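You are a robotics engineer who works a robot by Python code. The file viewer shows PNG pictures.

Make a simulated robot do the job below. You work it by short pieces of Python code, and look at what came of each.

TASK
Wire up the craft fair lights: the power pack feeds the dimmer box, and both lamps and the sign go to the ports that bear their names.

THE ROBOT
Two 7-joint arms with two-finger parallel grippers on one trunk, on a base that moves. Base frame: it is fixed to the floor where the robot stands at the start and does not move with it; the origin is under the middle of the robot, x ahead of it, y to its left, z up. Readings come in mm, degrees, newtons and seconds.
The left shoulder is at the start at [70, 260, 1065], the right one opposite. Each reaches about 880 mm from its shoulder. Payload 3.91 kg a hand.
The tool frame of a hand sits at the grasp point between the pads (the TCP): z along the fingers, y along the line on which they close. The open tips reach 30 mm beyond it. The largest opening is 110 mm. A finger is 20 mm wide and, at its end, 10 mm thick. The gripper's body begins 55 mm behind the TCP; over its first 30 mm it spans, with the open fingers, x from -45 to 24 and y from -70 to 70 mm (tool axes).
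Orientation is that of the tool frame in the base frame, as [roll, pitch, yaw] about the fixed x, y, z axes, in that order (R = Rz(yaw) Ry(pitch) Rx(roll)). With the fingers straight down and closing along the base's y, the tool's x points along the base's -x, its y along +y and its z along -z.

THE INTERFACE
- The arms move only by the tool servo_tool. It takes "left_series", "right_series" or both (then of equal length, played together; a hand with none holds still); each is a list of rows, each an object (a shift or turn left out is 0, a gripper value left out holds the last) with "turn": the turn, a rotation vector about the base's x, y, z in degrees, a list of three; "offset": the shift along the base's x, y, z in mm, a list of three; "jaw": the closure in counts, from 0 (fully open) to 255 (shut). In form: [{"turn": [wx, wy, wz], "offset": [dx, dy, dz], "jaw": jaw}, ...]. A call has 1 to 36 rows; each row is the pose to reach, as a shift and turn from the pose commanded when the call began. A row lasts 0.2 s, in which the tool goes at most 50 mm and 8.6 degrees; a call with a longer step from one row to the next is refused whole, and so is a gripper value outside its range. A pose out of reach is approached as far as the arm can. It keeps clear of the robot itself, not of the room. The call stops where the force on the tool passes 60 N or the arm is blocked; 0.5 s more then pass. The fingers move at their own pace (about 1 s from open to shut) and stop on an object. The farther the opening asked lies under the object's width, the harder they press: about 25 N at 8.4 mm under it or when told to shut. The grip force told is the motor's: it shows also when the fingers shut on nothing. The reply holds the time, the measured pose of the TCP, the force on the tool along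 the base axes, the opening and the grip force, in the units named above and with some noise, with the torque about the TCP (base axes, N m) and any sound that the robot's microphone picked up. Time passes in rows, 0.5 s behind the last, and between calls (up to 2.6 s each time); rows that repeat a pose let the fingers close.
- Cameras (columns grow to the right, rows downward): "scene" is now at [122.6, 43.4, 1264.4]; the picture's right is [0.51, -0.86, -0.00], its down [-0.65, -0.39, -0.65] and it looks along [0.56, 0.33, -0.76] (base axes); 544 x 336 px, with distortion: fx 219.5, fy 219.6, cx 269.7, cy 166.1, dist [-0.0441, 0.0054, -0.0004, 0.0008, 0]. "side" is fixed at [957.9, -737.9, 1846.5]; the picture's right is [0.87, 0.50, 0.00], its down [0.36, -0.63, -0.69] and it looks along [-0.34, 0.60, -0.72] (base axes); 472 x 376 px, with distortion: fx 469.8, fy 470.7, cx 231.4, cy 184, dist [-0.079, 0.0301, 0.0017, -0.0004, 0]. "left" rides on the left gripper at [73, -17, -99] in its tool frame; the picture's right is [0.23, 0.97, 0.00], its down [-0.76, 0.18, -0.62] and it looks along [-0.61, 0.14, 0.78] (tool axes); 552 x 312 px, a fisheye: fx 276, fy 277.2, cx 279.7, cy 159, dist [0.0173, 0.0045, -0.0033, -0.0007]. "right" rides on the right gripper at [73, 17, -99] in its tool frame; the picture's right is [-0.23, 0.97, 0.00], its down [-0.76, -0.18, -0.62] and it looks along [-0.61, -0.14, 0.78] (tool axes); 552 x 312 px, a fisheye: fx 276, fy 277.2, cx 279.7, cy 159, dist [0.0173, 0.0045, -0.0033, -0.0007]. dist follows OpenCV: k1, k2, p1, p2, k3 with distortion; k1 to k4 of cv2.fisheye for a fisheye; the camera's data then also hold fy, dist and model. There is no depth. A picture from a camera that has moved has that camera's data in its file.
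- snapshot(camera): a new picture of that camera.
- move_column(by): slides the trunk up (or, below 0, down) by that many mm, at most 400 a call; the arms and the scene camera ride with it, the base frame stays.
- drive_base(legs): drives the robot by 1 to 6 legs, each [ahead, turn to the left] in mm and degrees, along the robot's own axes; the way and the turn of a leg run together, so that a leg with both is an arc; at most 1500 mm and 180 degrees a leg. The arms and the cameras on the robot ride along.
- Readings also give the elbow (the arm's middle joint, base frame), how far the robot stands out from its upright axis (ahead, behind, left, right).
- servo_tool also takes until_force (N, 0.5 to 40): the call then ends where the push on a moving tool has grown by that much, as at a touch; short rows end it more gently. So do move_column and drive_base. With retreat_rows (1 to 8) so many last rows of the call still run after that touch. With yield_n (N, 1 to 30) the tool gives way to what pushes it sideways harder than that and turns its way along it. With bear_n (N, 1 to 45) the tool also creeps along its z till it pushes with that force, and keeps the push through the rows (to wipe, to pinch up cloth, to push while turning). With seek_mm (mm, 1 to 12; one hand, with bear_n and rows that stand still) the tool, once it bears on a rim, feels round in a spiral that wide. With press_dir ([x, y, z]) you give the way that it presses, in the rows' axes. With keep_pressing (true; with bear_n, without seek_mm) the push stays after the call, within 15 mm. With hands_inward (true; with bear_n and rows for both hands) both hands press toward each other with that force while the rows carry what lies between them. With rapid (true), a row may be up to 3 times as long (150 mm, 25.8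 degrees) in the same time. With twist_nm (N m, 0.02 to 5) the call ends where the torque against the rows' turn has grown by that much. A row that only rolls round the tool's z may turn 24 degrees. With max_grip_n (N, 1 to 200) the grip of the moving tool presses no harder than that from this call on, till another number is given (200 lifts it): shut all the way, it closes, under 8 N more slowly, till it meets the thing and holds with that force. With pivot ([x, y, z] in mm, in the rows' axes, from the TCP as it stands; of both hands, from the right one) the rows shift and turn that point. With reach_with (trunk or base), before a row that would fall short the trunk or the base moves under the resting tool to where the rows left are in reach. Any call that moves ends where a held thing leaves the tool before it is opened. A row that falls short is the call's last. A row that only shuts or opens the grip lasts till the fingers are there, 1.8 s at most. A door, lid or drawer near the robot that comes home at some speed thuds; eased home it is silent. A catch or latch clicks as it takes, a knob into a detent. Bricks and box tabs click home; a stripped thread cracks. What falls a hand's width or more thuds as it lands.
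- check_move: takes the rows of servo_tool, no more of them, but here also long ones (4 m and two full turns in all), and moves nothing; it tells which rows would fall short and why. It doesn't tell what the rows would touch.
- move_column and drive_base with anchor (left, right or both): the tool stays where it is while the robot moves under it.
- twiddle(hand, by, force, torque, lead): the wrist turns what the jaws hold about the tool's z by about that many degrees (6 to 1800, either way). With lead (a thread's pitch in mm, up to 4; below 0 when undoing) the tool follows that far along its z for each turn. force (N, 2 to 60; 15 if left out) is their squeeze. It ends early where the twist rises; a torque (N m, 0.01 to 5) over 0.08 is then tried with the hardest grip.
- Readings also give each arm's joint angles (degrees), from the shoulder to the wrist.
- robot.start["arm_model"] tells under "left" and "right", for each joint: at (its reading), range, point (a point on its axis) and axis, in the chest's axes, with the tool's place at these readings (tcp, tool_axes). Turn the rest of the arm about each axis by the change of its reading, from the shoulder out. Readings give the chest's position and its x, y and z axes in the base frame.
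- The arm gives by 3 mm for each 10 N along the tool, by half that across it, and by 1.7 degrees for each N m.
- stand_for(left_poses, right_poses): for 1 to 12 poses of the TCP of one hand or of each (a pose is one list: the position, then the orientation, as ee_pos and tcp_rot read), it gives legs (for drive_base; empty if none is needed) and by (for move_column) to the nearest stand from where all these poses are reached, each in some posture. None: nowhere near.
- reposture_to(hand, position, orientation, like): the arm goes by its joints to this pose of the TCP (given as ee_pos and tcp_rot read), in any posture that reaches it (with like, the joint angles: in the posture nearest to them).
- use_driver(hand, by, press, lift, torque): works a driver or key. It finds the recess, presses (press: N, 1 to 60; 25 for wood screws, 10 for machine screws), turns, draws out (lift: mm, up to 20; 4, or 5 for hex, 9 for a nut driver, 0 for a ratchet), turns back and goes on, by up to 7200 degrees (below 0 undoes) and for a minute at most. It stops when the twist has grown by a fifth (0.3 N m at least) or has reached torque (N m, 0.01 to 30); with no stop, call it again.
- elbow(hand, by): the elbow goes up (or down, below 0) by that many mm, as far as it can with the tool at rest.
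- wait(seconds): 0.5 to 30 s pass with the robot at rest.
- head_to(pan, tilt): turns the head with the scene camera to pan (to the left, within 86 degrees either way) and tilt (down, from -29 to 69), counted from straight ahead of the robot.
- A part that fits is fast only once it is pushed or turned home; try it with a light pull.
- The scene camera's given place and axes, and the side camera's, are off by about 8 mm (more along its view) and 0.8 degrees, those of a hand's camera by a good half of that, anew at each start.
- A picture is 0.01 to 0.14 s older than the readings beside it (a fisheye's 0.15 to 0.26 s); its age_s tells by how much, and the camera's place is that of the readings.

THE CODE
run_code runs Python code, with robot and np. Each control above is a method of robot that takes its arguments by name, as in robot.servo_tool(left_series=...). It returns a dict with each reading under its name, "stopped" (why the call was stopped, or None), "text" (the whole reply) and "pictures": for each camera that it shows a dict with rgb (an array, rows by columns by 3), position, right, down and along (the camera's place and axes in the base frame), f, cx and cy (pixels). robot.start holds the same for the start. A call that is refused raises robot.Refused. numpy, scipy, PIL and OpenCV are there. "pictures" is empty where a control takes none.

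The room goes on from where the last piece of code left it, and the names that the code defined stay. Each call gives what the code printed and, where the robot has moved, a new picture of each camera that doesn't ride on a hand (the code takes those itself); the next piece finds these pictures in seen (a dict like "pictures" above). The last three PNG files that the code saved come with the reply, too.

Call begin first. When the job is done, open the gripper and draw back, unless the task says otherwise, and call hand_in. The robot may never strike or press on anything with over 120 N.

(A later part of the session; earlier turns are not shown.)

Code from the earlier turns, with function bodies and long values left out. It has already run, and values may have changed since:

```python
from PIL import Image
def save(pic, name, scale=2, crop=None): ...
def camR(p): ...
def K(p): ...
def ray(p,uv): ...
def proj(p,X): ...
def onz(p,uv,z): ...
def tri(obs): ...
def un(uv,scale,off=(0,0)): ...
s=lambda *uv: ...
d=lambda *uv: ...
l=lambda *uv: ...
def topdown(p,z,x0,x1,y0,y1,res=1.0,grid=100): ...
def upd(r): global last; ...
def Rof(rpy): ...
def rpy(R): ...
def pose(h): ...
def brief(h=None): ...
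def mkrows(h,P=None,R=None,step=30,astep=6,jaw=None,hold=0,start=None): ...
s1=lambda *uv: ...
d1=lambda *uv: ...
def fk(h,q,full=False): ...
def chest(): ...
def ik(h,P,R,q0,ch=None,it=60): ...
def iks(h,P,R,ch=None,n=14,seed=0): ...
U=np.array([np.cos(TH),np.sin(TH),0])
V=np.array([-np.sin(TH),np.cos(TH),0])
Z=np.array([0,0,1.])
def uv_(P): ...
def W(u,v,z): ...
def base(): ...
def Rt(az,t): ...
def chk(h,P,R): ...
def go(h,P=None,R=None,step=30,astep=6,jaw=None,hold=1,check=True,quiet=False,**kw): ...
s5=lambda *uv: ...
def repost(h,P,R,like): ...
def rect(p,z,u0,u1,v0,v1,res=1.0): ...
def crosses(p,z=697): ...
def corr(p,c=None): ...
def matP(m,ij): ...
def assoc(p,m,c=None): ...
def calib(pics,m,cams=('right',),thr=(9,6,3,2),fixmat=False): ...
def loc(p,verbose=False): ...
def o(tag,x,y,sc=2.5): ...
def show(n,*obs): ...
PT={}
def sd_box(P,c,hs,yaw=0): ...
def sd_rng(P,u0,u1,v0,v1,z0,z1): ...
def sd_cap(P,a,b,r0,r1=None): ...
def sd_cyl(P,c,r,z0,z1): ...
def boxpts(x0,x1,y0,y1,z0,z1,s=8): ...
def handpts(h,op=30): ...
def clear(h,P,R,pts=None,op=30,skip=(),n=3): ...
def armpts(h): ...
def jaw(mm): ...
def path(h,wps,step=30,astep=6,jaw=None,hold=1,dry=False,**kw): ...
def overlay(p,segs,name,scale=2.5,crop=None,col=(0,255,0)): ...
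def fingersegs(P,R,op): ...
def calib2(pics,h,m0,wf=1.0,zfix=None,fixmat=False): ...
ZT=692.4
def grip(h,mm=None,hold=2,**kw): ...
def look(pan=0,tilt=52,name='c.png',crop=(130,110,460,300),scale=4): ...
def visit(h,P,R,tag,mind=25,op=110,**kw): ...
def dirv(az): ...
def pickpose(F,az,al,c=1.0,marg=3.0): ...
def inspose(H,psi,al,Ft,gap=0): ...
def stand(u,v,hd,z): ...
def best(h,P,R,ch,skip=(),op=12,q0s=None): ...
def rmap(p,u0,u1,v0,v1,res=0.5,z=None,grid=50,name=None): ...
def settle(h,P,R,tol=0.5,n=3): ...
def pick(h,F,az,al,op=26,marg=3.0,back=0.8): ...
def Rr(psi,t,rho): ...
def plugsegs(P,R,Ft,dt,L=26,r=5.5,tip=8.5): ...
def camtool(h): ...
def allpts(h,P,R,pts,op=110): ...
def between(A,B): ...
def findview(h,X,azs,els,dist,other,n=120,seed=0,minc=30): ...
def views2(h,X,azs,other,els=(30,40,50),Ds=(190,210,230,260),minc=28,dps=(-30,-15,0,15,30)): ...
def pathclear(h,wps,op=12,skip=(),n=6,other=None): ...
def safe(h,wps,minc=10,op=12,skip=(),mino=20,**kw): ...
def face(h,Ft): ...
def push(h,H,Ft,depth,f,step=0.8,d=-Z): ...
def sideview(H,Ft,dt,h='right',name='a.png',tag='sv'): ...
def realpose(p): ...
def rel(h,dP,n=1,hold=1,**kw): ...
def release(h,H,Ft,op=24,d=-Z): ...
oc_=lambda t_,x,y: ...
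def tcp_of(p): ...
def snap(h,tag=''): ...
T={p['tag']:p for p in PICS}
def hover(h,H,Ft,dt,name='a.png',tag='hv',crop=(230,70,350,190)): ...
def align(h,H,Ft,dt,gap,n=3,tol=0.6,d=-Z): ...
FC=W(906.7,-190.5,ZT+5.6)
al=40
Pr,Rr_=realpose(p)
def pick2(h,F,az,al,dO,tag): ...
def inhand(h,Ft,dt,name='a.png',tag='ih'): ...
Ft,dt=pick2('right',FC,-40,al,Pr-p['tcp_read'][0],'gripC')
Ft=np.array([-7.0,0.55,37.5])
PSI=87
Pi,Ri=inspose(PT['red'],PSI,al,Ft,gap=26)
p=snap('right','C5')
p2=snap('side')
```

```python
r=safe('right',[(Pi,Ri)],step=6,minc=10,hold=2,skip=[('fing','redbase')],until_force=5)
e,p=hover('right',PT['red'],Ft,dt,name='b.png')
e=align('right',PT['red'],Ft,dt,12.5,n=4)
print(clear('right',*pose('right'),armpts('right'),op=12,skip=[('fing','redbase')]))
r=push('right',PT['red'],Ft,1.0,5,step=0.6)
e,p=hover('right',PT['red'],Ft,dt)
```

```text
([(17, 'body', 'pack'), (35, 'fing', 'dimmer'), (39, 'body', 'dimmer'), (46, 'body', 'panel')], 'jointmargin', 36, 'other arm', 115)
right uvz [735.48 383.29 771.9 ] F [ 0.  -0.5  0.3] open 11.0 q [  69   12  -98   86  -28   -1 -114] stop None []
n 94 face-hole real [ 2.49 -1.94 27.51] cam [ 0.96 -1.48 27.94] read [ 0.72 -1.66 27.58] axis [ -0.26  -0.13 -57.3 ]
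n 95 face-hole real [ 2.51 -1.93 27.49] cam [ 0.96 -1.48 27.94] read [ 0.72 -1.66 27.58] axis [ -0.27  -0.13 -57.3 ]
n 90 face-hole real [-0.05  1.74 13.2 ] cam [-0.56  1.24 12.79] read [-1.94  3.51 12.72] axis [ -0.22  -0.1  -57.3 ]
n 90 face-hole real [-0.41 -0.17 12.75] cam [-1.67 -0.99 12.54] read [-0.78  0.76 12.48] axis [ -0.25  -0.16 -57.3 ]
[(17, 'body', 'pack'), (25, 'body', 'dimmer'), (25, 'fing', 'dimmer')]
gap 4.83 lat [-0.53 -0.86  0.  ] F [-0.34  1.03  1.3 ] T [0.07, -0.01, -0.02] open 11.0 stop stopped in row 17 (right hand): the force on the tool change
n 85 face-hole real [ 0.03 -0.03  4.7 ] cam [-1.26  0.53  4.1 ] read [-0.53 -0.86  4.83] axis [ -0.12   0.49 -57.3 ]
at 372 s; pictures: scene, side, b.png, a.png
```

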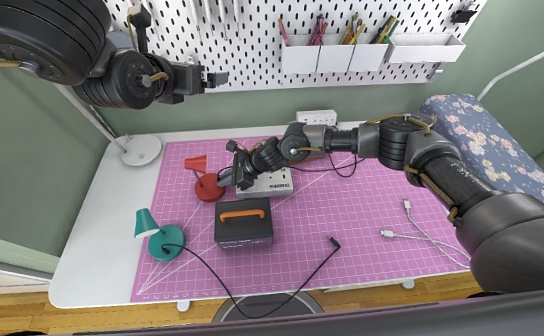

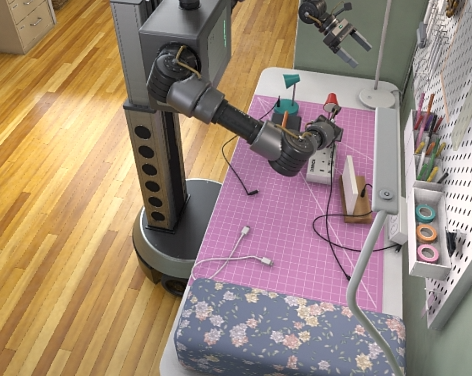

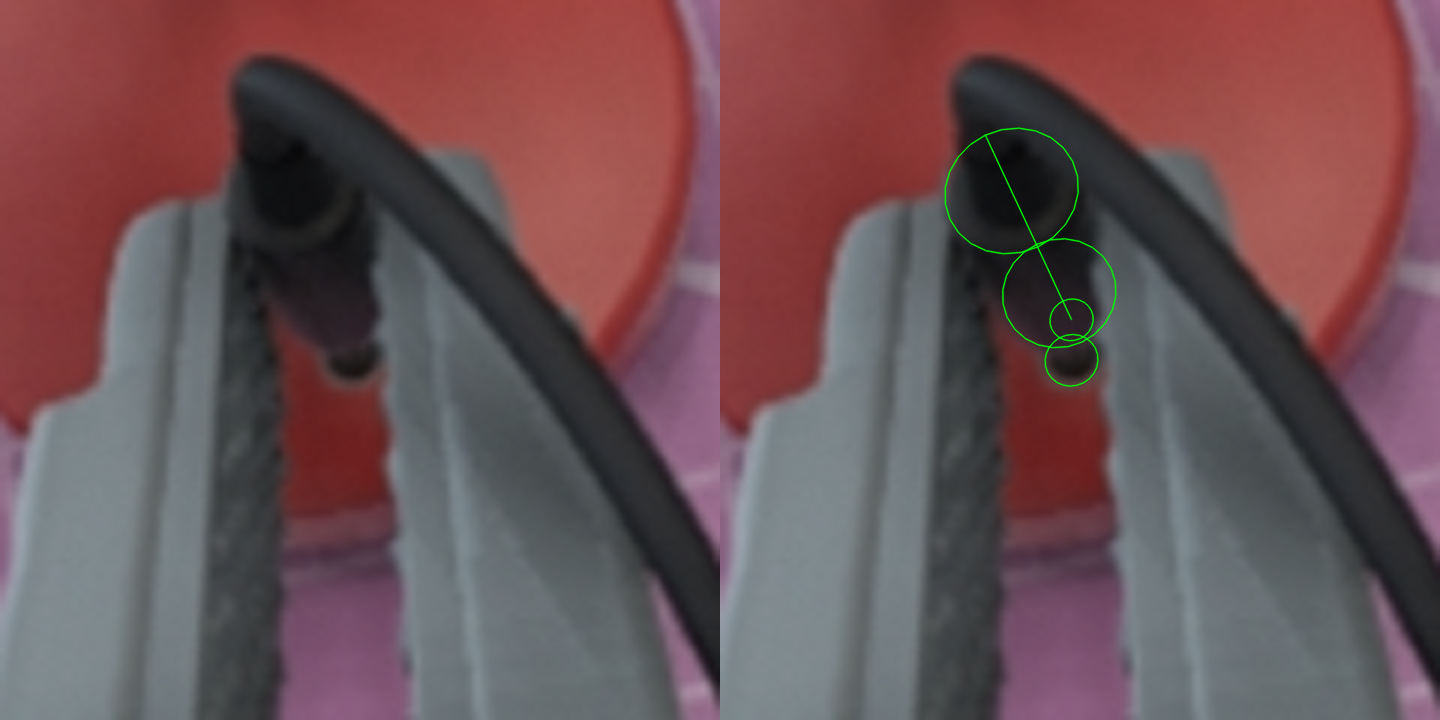

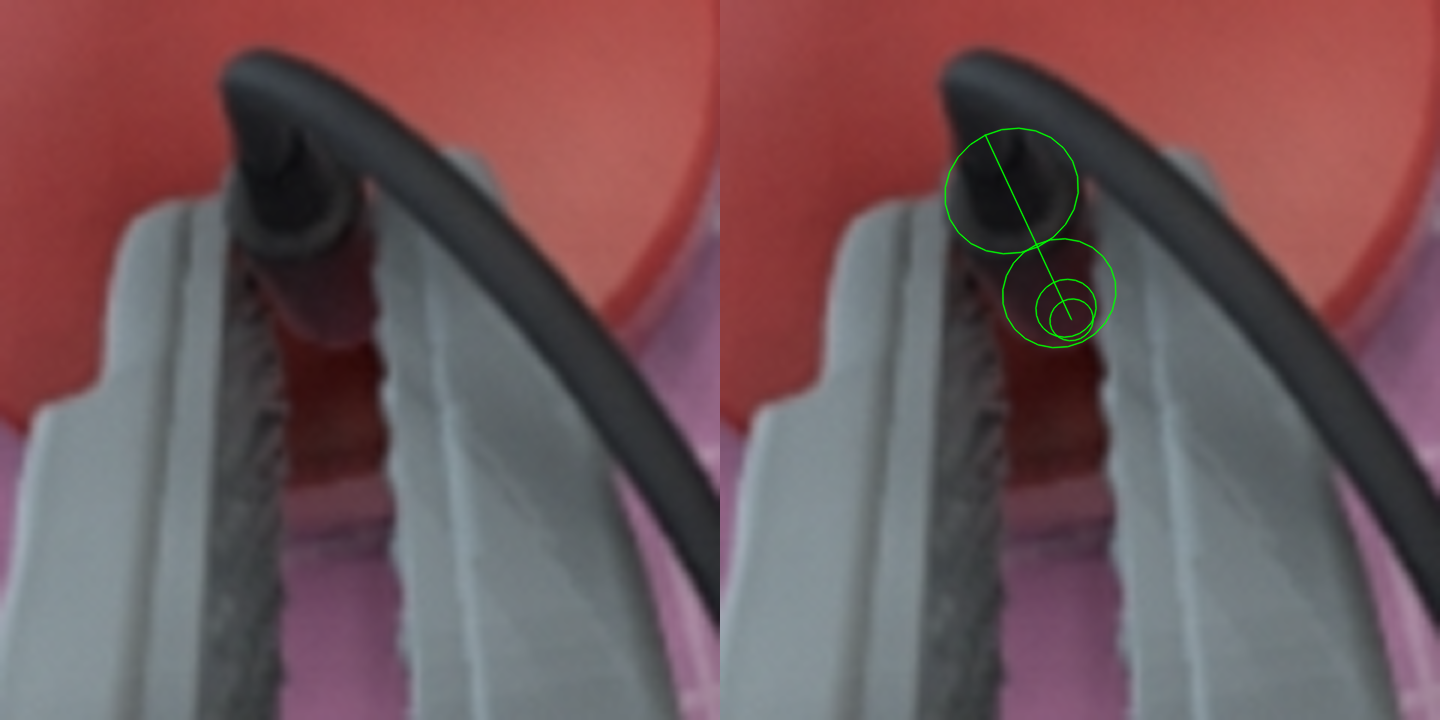

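```python
r=push('right',PT['red'],Ft,4.5,14,step=0.5)
e,p=hover('right',PT['red'],Ft,dt)
```

```text
gap -0.04 lat [0.14 1.19 0.  ] F [-1.13 -0.72  8.1 ] T [0.19, 0.05, 0.02] open 11.0 stop 
n 82 face-hole real [0.03 0.02 0.81] cam [-0.12  0.43 -0.34] read [ 0.14  1.19 -0.04] axis [ -0.04   0.78 -57.29]
at 377 s; pictures: scene, side, a.png
```

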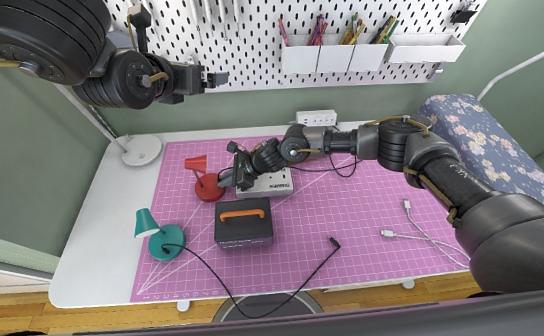

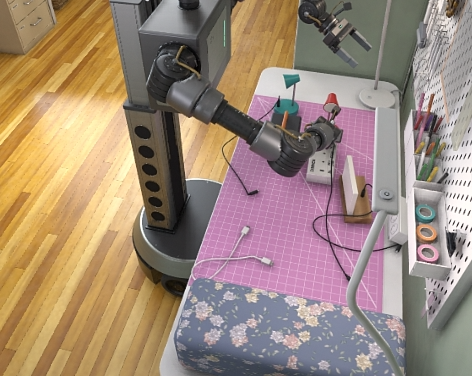

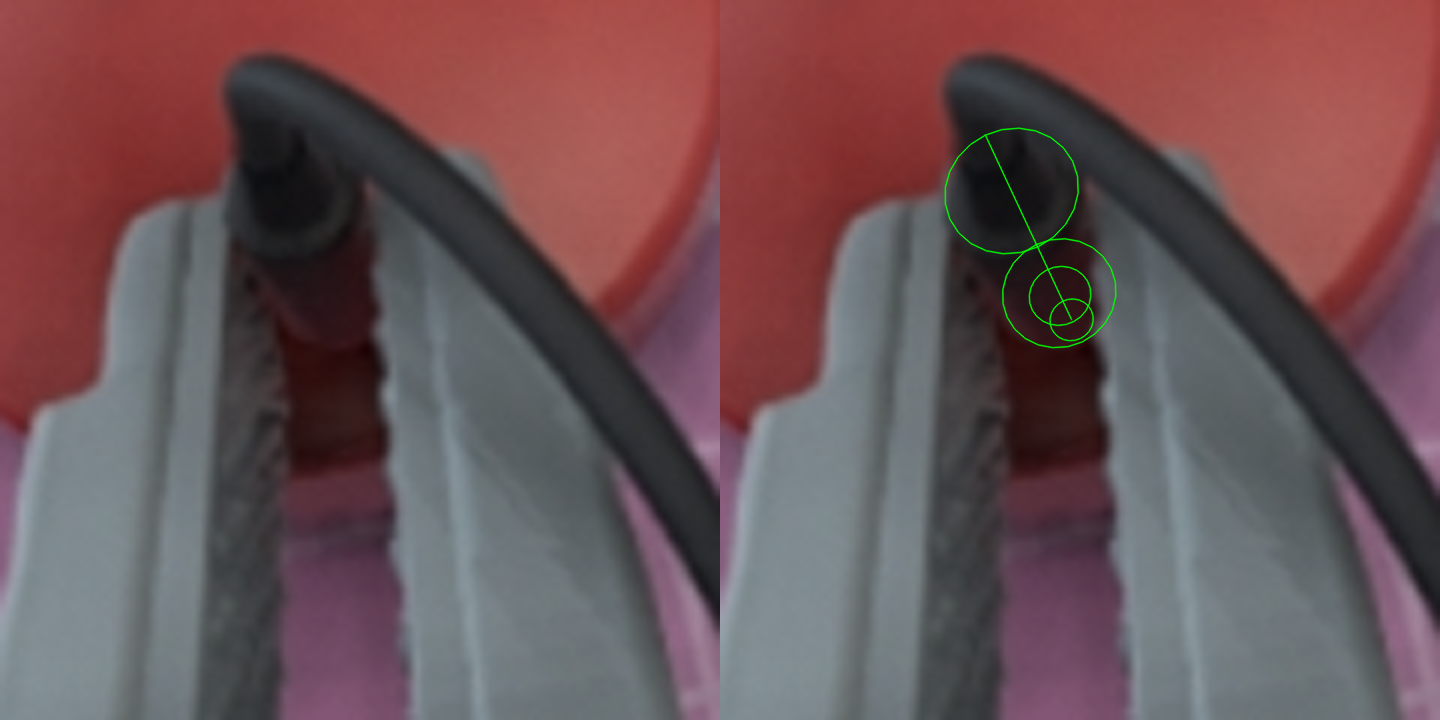

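```python
def more(h,H,Ft,mm,d=-Z):
    r=rel(h,mm*d,n=max(2,int(mm/0.6)),hold=2); print(uv_(face(h,Ft)-H),'F',uv_(r.get(h+'_mean force',r[h+'_force'])),[l for l in r['text'].split('\n') if 'heard' in l],r['stopped']); return r
more('right',PT['red'],Ft,2.0)
e,p=hover('right',PT['red'],Ft,dt)
```

```text
[-0.62  1.69 -1.68] F [0.9  1.29 7.65] ['heard: snap'] None
n 78 face-hole real [-0.03  0.12 -1.54] cam [-0.32  0.3  -2.38] read [-0.62  1.69 -1.68] axis [  0.07   0.68 -57.3 ]
at 378 s; pictures: scene, side, a.png
```

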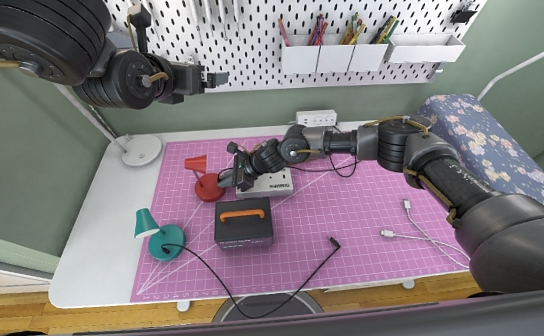

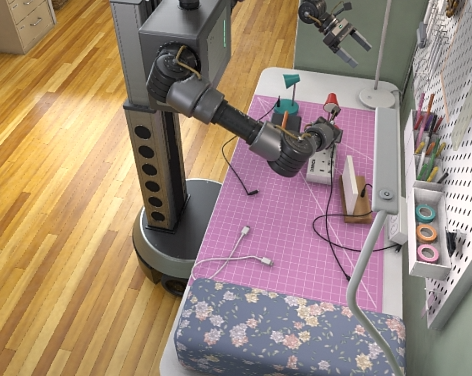

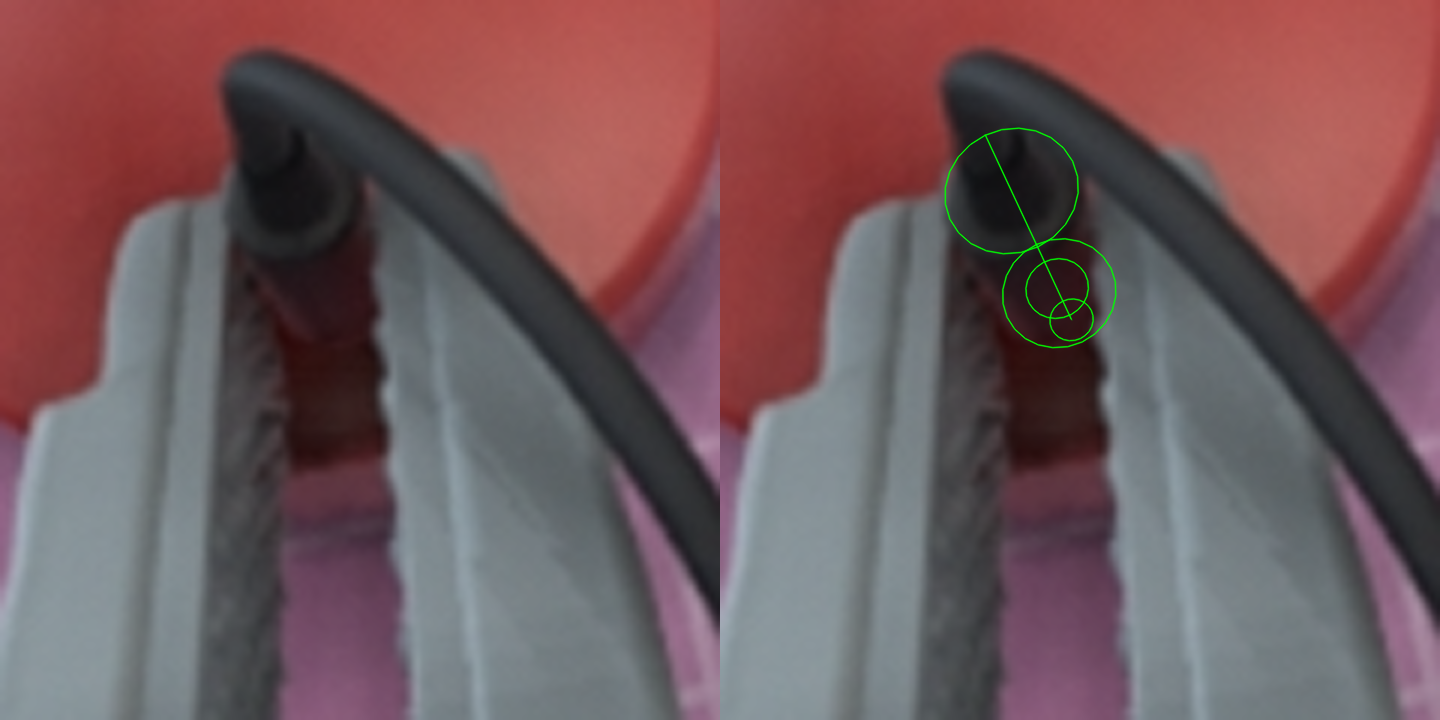

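```python
more('right',PT['red'],Ft,1.5)
release('right',PT['red'],Ft)
P,R=pose('right')
r=safe('right',[(P-25*V+15*Z,None),(P-70*V+70*Z-5*U,None)],minc=8,op=30,step=8,hold=3,skip=[('fing','redbase')],until_force=5)
p=snap('right','reddone'); save(p,'a.png',2.5)
safe('right',[(W(700,200,900),None),(W(720,0,930),Rr(50,45,-180))],op=30,step=15,hold=3,jaw=0)
p=snap('right','afterred'); save(p,'b.png',2.5);p1=look(name='c.png',crop=(130,80,450,300),scale=4)
```

```text
[-0.55  1.69 -1.89] F [ 0.49  0.24 10.92] [] None
 gap -1.82 F [1.02 1.57 5.47] []
 gap -1.91 F [1.74 2.17 1.88] []
 gap -1.85 F [1.78 2.33 0.14] []
 gap -1.94 F [ 0.25  2.77 -1.43] []
right open 23.7 gf 0.1 F [-1.3  0.2  0.2] stop None
([(10, 'fing', 'dimmer'), (13, 'body', 'dimmer'), (14, 'body', 'pack'), (27, 'body', 'panel')], 'jointmargin', 36, 'other arm', 99)
right uvz [728.46 313.84 811.  ] F [0.4 0.1 0.2] open 23.5 q [  74   24  -98   98  -30   -1 -111] stop None []
([(27, 'body', 'panel'), (42, 'body', 'pack'), (54, 'fing', 'pack'), (84, 'fing', 'panel')], 'jointmargin', 17, 'other arm', 98)
right uvz [719.76  -0.05 928.2 ] F [-0.5  0.  -0.3] open 110.1 q [ 87  71 -92 127 -42  -7 -88] stop None []
at 394 s; pictures: scene, side, a.png, b.png, c.png
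```

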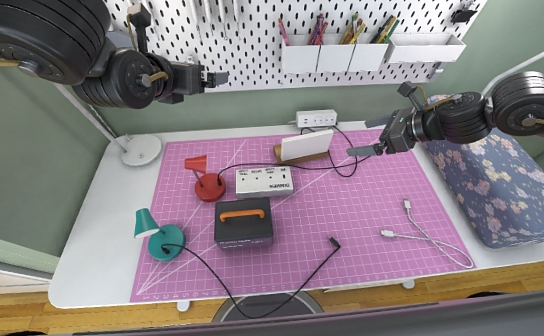

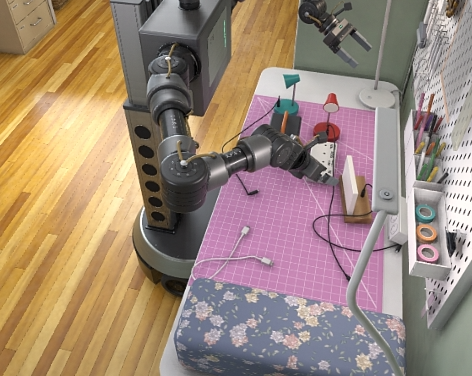

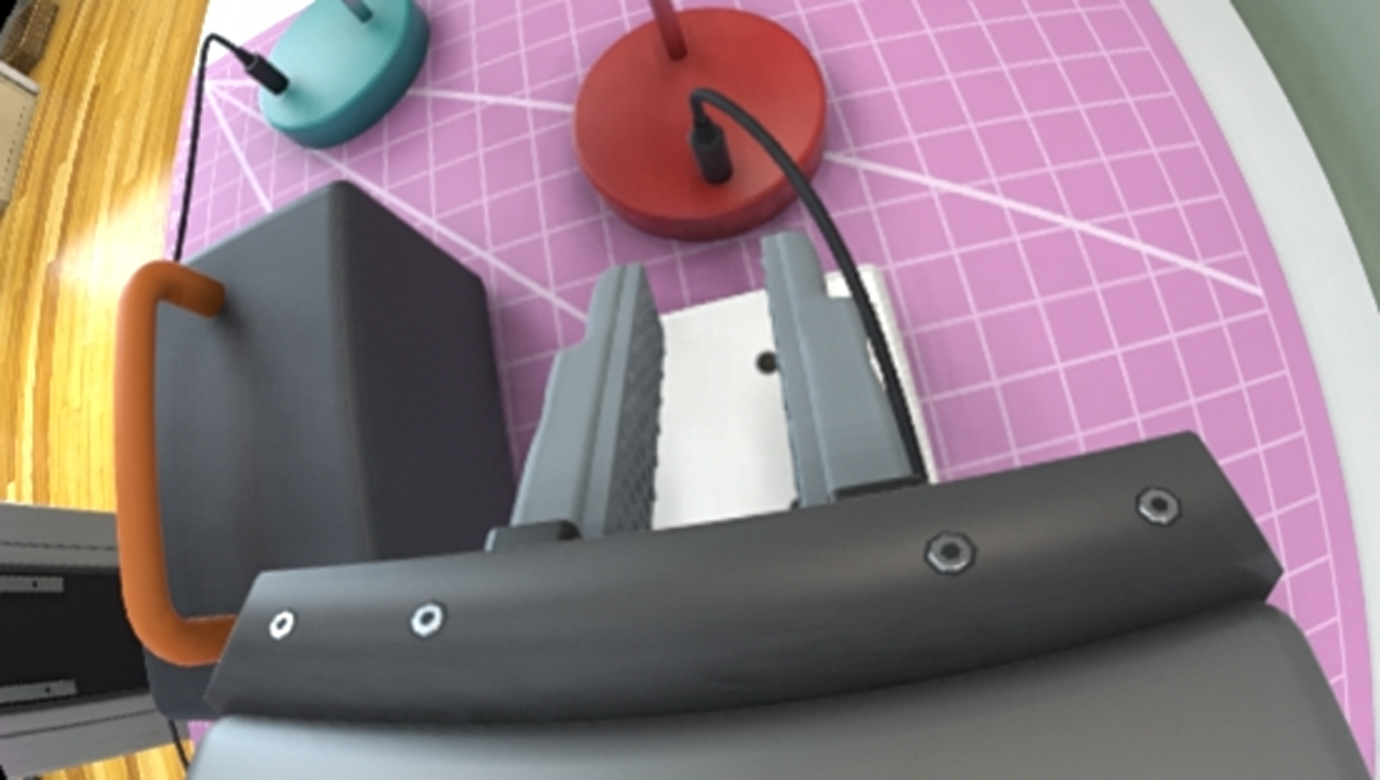

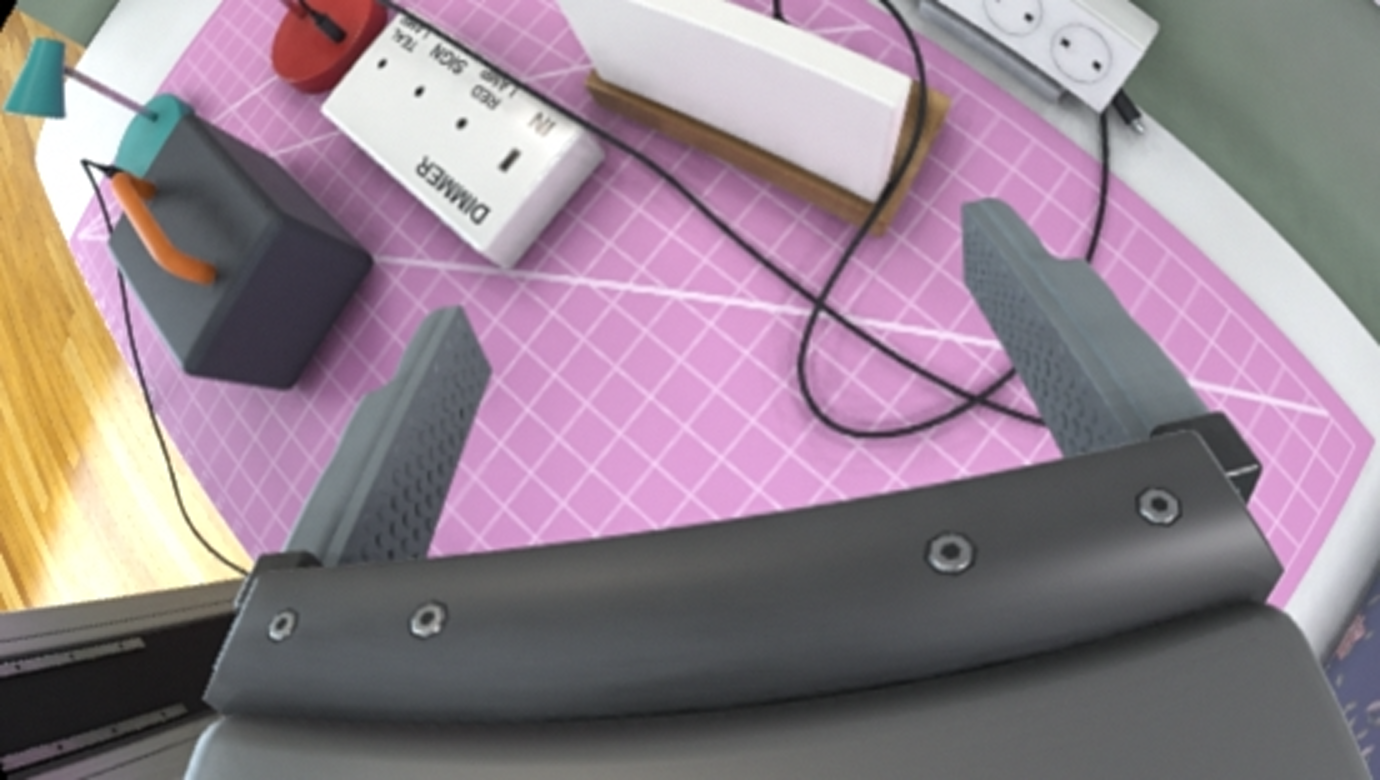

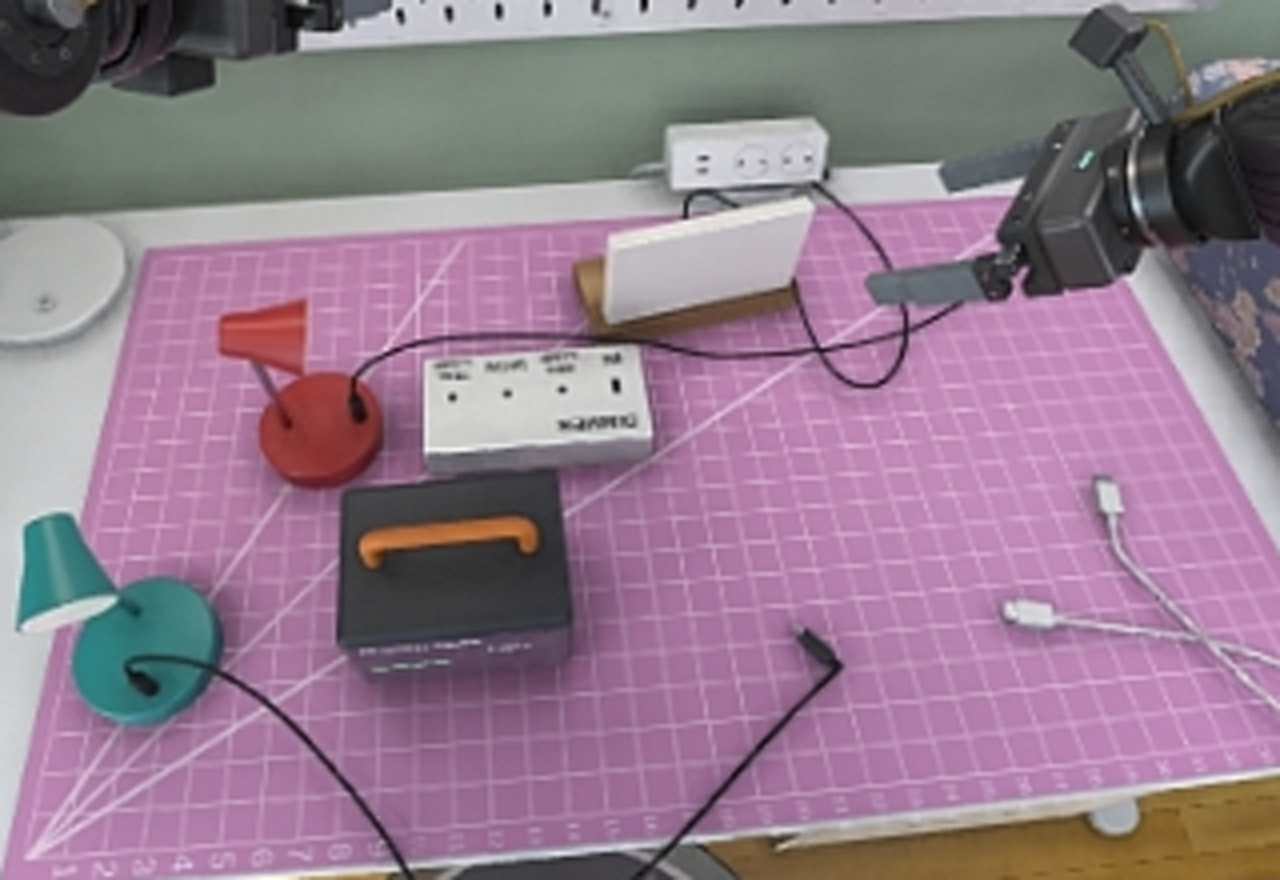

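```python
q=loc(T['afterred'],True)
for n,a in [('TEAL',(382,63)),('SIGN',(419,91)),('RED',(461,123)),('IN',(510,160))]: print(n,uv_(onz(q,un(a,2.5),732.5)),uv_(PT[n]))
print(uv_(onz(loc(T['reddone']),un((767,362),2.5),732.5)))
rmap(loc(T['cabA4']),470,570,20,150,0.15,z=ZT+5.6,grid=10,name='a.png')
save(T['afterred'],'b.png',8,(300,95,430,185))
Pp,Rp,Ft,dt=pickpose(W(535,92,ZT+5.6),37,40)
c,C=chest()
for dz in (0,50,100,150): print(dz,best('right',Pp,Rp,(c+dz*Z,C),op=30,skip=[('fing','table')],q0s=(60,)),best('right',*inspose(PT['TEAL'],85,40,Ft),(c+dz*Z,C),skip=[('fing','dimmer')],q0s=(-90,)))
```

```text
afterred 107 dpos uvz [-1.23 -0.93  1.14] drot [-0.04 -0.13  0.05]
TEAL [738.26 331.87 732.5 ] [737.57 331.79 732.24]
SIGN [738.51 287.74 732.5 ] [737.95 287.46 732.54]
RED [738.8  243.78 732.5 ] [738.47 243.29 732.61]
IN [739.43 199.   732.5 ] [739.23 199.27 732.52]
[737.93 331.82 732.5 ]
0 (3, [5, 59, -75, 141, 20, -54, 30], [(34, 'cam', 'table'), (57, 'body', 'table')]) (47, [66, 24, -94, 93, -30, -2, -118], [(14, 'body', 'panel'), (18, 'body', 'pack')])
50 (12, [7, 57, -81, 132, 23, -47, 30], [(34, 'cam', 'table'), (57, 'body', 'table')]) (45, [62, 22, -97, 86, -25, 0, -123], [(14, 'body', 'panel'), (18, 'body', 'pack')])
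100 (22, [10, 54, -87, 122, 26, -41, 32], [(34, 'cam', 'table'), (57, 'body', 'table')]) (42, [59, 19, -101, 78, -20, 4, -127], [(14, 'body', 'panel'), (18, 'body', 'pack')])
150 (32, [9, 50, -88, 112, 25, -34, 35], [(34, 'cam', 'table'), (57, 'body', 'table')]) (38, [55, 15, -104, 68, -15, 10, -129], [(14, 'body', 'panel'), (18, 'body', 'pack')])
at 394 s; pictures: a.png, b.png
```

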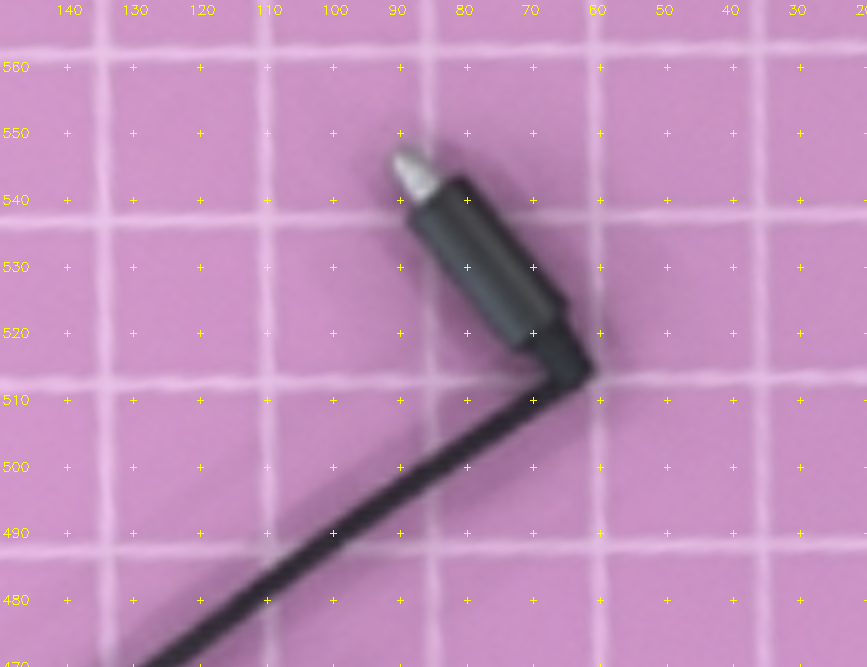

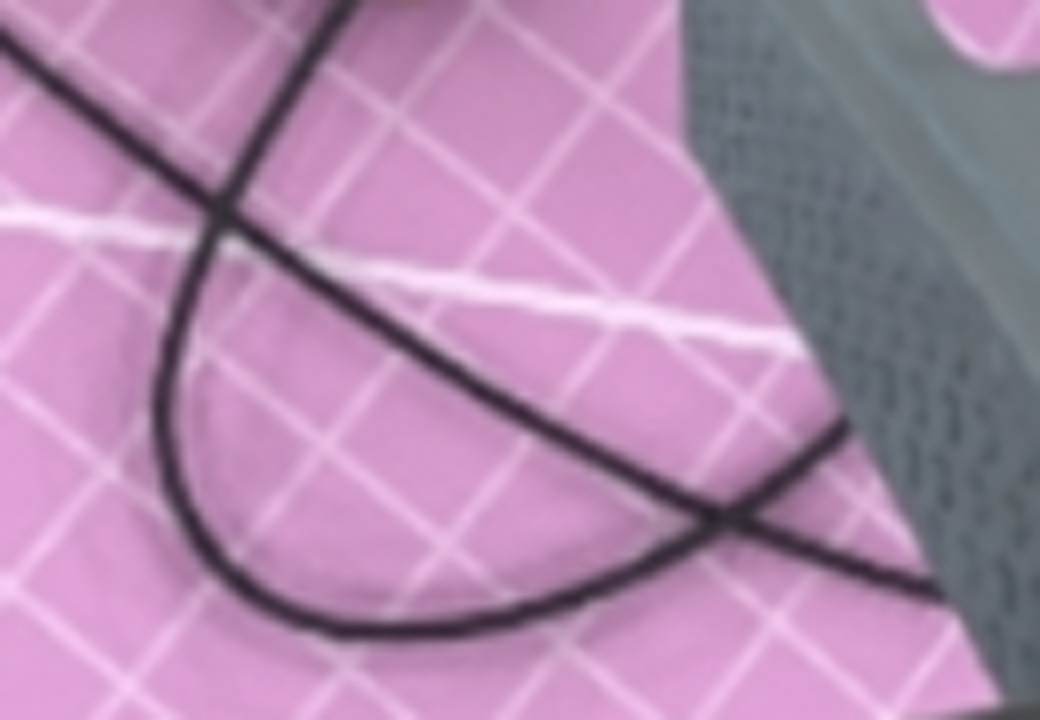

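```python
PT['TEAL']=W(737.9,331.8,732.4); PT['SIGN']=W(738.3,287.6,732.5); PT['RED']=W(738.7,243.5,732.5); PT['IN']=W(739.3,199.2,732.6)
P,R=pose('left'); c_=clear('left',P+100*Z,R,armpts('left')+100*Z,op=110); print(c_)
assert c_[0][0]>35
r=upd(robot.move_column(by=100)); print(r['stopped'],r['chest position'])
FA=W(540.3,84.6,ZT+5.6); al=40
Pp,Rp,Ft,dt=pickpose(FA,39.7,al)
safe('right',[(W(600,50,880),Rr(50,42,-90))],op=30,jaw=jaw(26),minc=30)
safe('right',[(W(540,60,810),Rr(42,40,0))],op=30,minc=30)
safe('right',[(Pp+25*Z,Rp)],op=30,minc=20,step=15,skip=[('fing','table')],hold=3)
print(clear('right',*pose('right'),armpts('right'),op=30,skip=[('fing','table')]))
p=snap('right','hovA2'); Pr,Rr_=realpose(p); print('real-read',uv_(Pr-p['tcp_read'][0]),len(p['X']))
overlay(loc(p,True),fingersegs(Pp,Rp,26)+plugsegs(Pp,Rp,Ft,dt),'a.png',2.5)
```

```text
[(71, 'cam', 'biglamp'), (102, 'elbow', 'lwall'), (113, 'body', 'biglamp')]
None [146.2, 329.4, 1243.5]
([(149, 'fing', 'table'), (175, 'j5', 'bar'), (182, 'body', 'table'), (182, 'fore', 'bar')], 'jointmargin', 7, 'other arm', 324)
right uvz [600.8   50.69 878.3 ] F [ 0.4  0.  -0.9] open 25.2 q [  60   68 -104  137  -14  -35  -20] stop None []
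([(88, 'fing', 'table'), (121, 'cam', 'table'), (135, 'elbow', 'cushion'), (144, 'body', 'table')], 'jointmargin', 8, 'other arm', 356)
right uvz [539.59  59.36 812.1 ] F [1.5 0.4 0.1] open 25.2 q [  39   63 -108  135   17  -46   47] stop None []
([(59, 'cam', 'table'), (82, 'body', 'table'), (103, 'wrist', 'table'), (120, 'elbow', 'cushion')], 'jointmargin', 10, 'other arm', 410)
right uvz [516.83  67.12 747.8 ] F [-0.4 -0.1  0.9] open 25.2 q [  27   57 -107  126   30  -41   37] stop None []
[(59, 'cam', 'table'), (82, 'body', 'table'), (103, 'wrist', 'table')]
real-read [ 1.43 -3.46 -0.36] 87
at 406 s; pictures: scene, side, a.png
```

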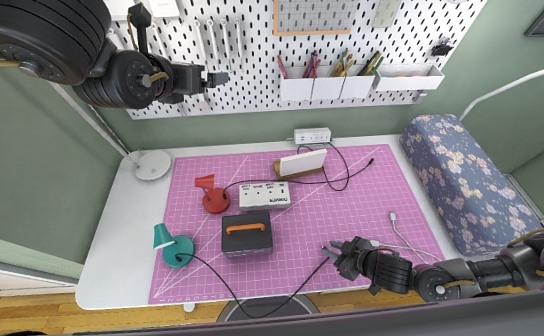

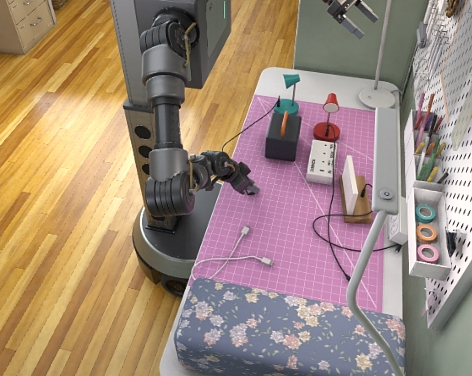

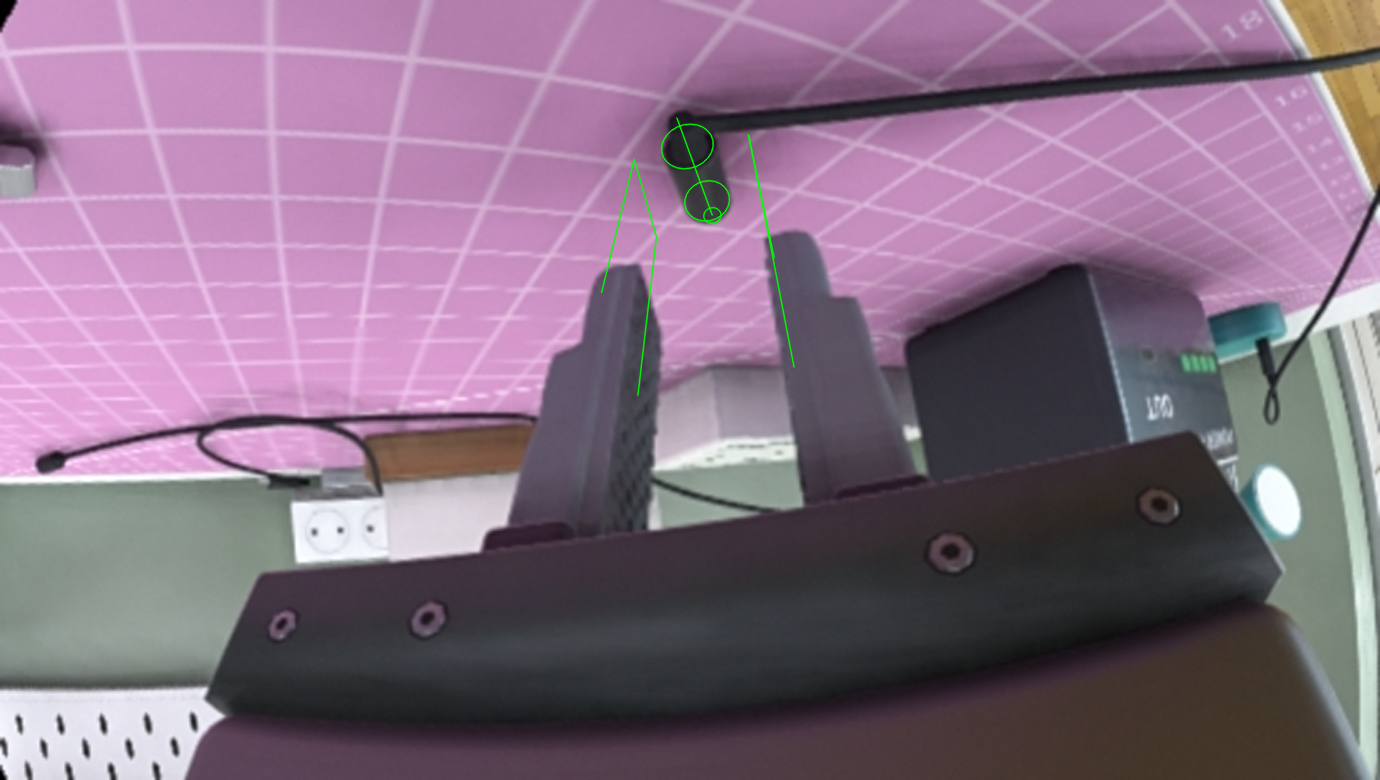

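```python
def pick3(h,F,az,al,tag,op=26,marg=3.0,back=0.8,yoff=None):
    P,R,Ft,dt=pickpose(F,az,al,marg=marg)
    path(h,[(P+8*Z,R)],step=15,jaw=jaw(op))
    for i in range(3):
        p=snap(h,tag+'h'); Pr,Rr_=realpose(p); c=P+6*Z-Pr
        if np.linalg.norm(c[:2])<0.8: break
        rel(h,c,hold=2)
    print('hover err',uv_(c),len(p['X']))
    r=upd(robot.servo_tool(**{h+'_series':mkrows(h,pose(h)[0]-14*Z,None,step=1.0)},until_force=2.0)); print('touch',bool(r['stopped']),pose(h)[0][2]-(P[2]-1))
    rel(h,back*Z); grip(h,hold=2)
    p=snap(h,tag); Pr,Rr_=realpose(p); Fc=Rr_.T@(F-Pr); print('Ft by camera',Fc,len(p['X']))
    Fc[1]=0.55 if h=='right' else -1.0; a=np.radians(al)
    return Fc,np.array([-np.cos(a),0,np.sin(a)])
Ft,dt=pick3('right',FA,39.7,al,'gripA3')
safe('right',[(pose('right')[0]+50*Z,None),(W(540,130,860),Rr(55,42,0))],step=15,hold=2,skip=[('fing','table')])
inhand('right',Ft,dt)
```

```text
right uvz [516.64  62.3  731.7 ] F [ 0.4 -0.6  0.3] open 25.2 q [  26   56 -106  123   30  -39   38] stop None []
hover err [-0.67  0.37  0.23] 81
touch True 0.4907906095652379
right open 10.8 gf 24.5 F [0.1 0.2 0.4] stop None
Ft by camera [-6.99  0.96 38.32] 67
([(43, 'cam', 'table'), (66, 'body', 'table'), (87, 'wrist', 'table'), (104, 'fing', 'pack')], 'jointmargin', 3, 'other arm', 361)
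right uvz [540.32 129.72 859.7 ] F [ 0.   0.2 -0.3] open 10.8 q [  52   55 -110  141    0  -51   58] stop None []
at 414 s; pictures: scene, side, a.png
```

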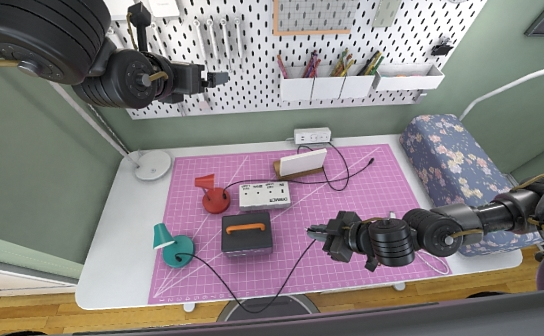

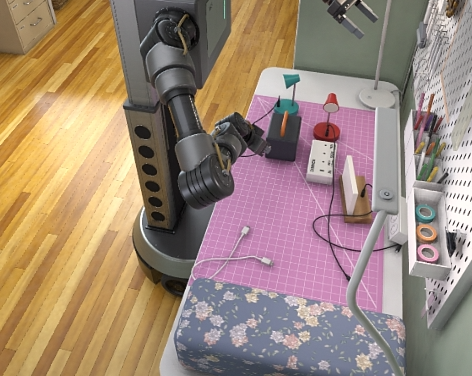

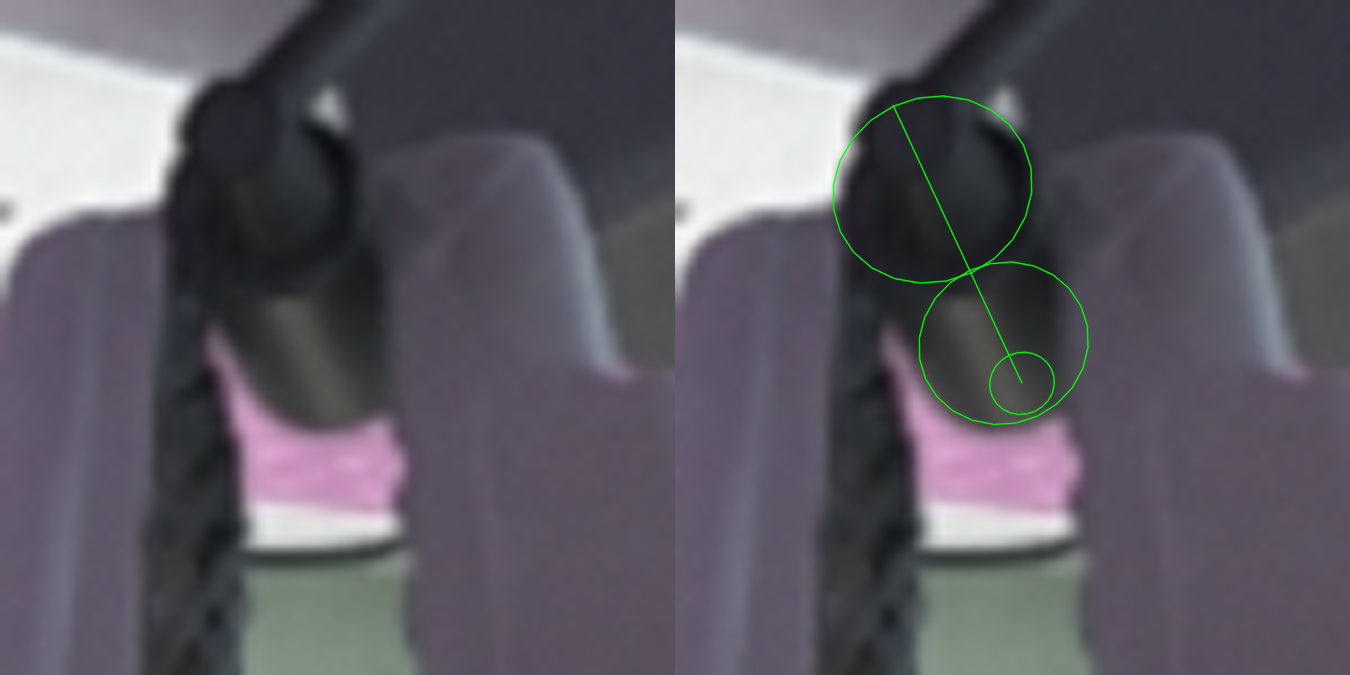

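```python
Ft=np.array([-7.4,0.6,38.1])
safe('right',[(W(570,150,910),Rr(100,48,0)),(W(580,160,910),Rr(100,50,-90))],step=15,astep=5,minc=25)
safe('right',[(W(590,170,910),Rr(95,50,-180))],step=15,astep=5,minc=25,hold=3)
p=snap('right','A5'); save(p,'a.png',2.5); p1=look(name='b.png',crop=(120,120,440,336),scale=4)
```

```text
([(105, 'fing', 'pack'), (106, 'fing', 'handle'), (147, 'fing', 'table'), (178, 'elbow', 'cushion')], 'jointmargin', 4, 'other arm', 264)
right uvz [580.29 159.73 908.7 ] F [ 0.2 -0.1 -0.5] open 10.8 q [  78   49 -113  126  -24    2  -36] stop None []
([(98, 'fing', 'handle'), (110, 'fing', 'pack'), (173, 'fing', 'dimmer')], 'jointmargin', 18, 'other arm', 232)
right uvz [590.1  169.67 909.7 ] F [ 0.  -0.5  0.7] open 10.8 q [  80   48 -116  126  -19   -2 -122] stop None []
at 425 s; pictures: scene, side, a.png, b.png
```

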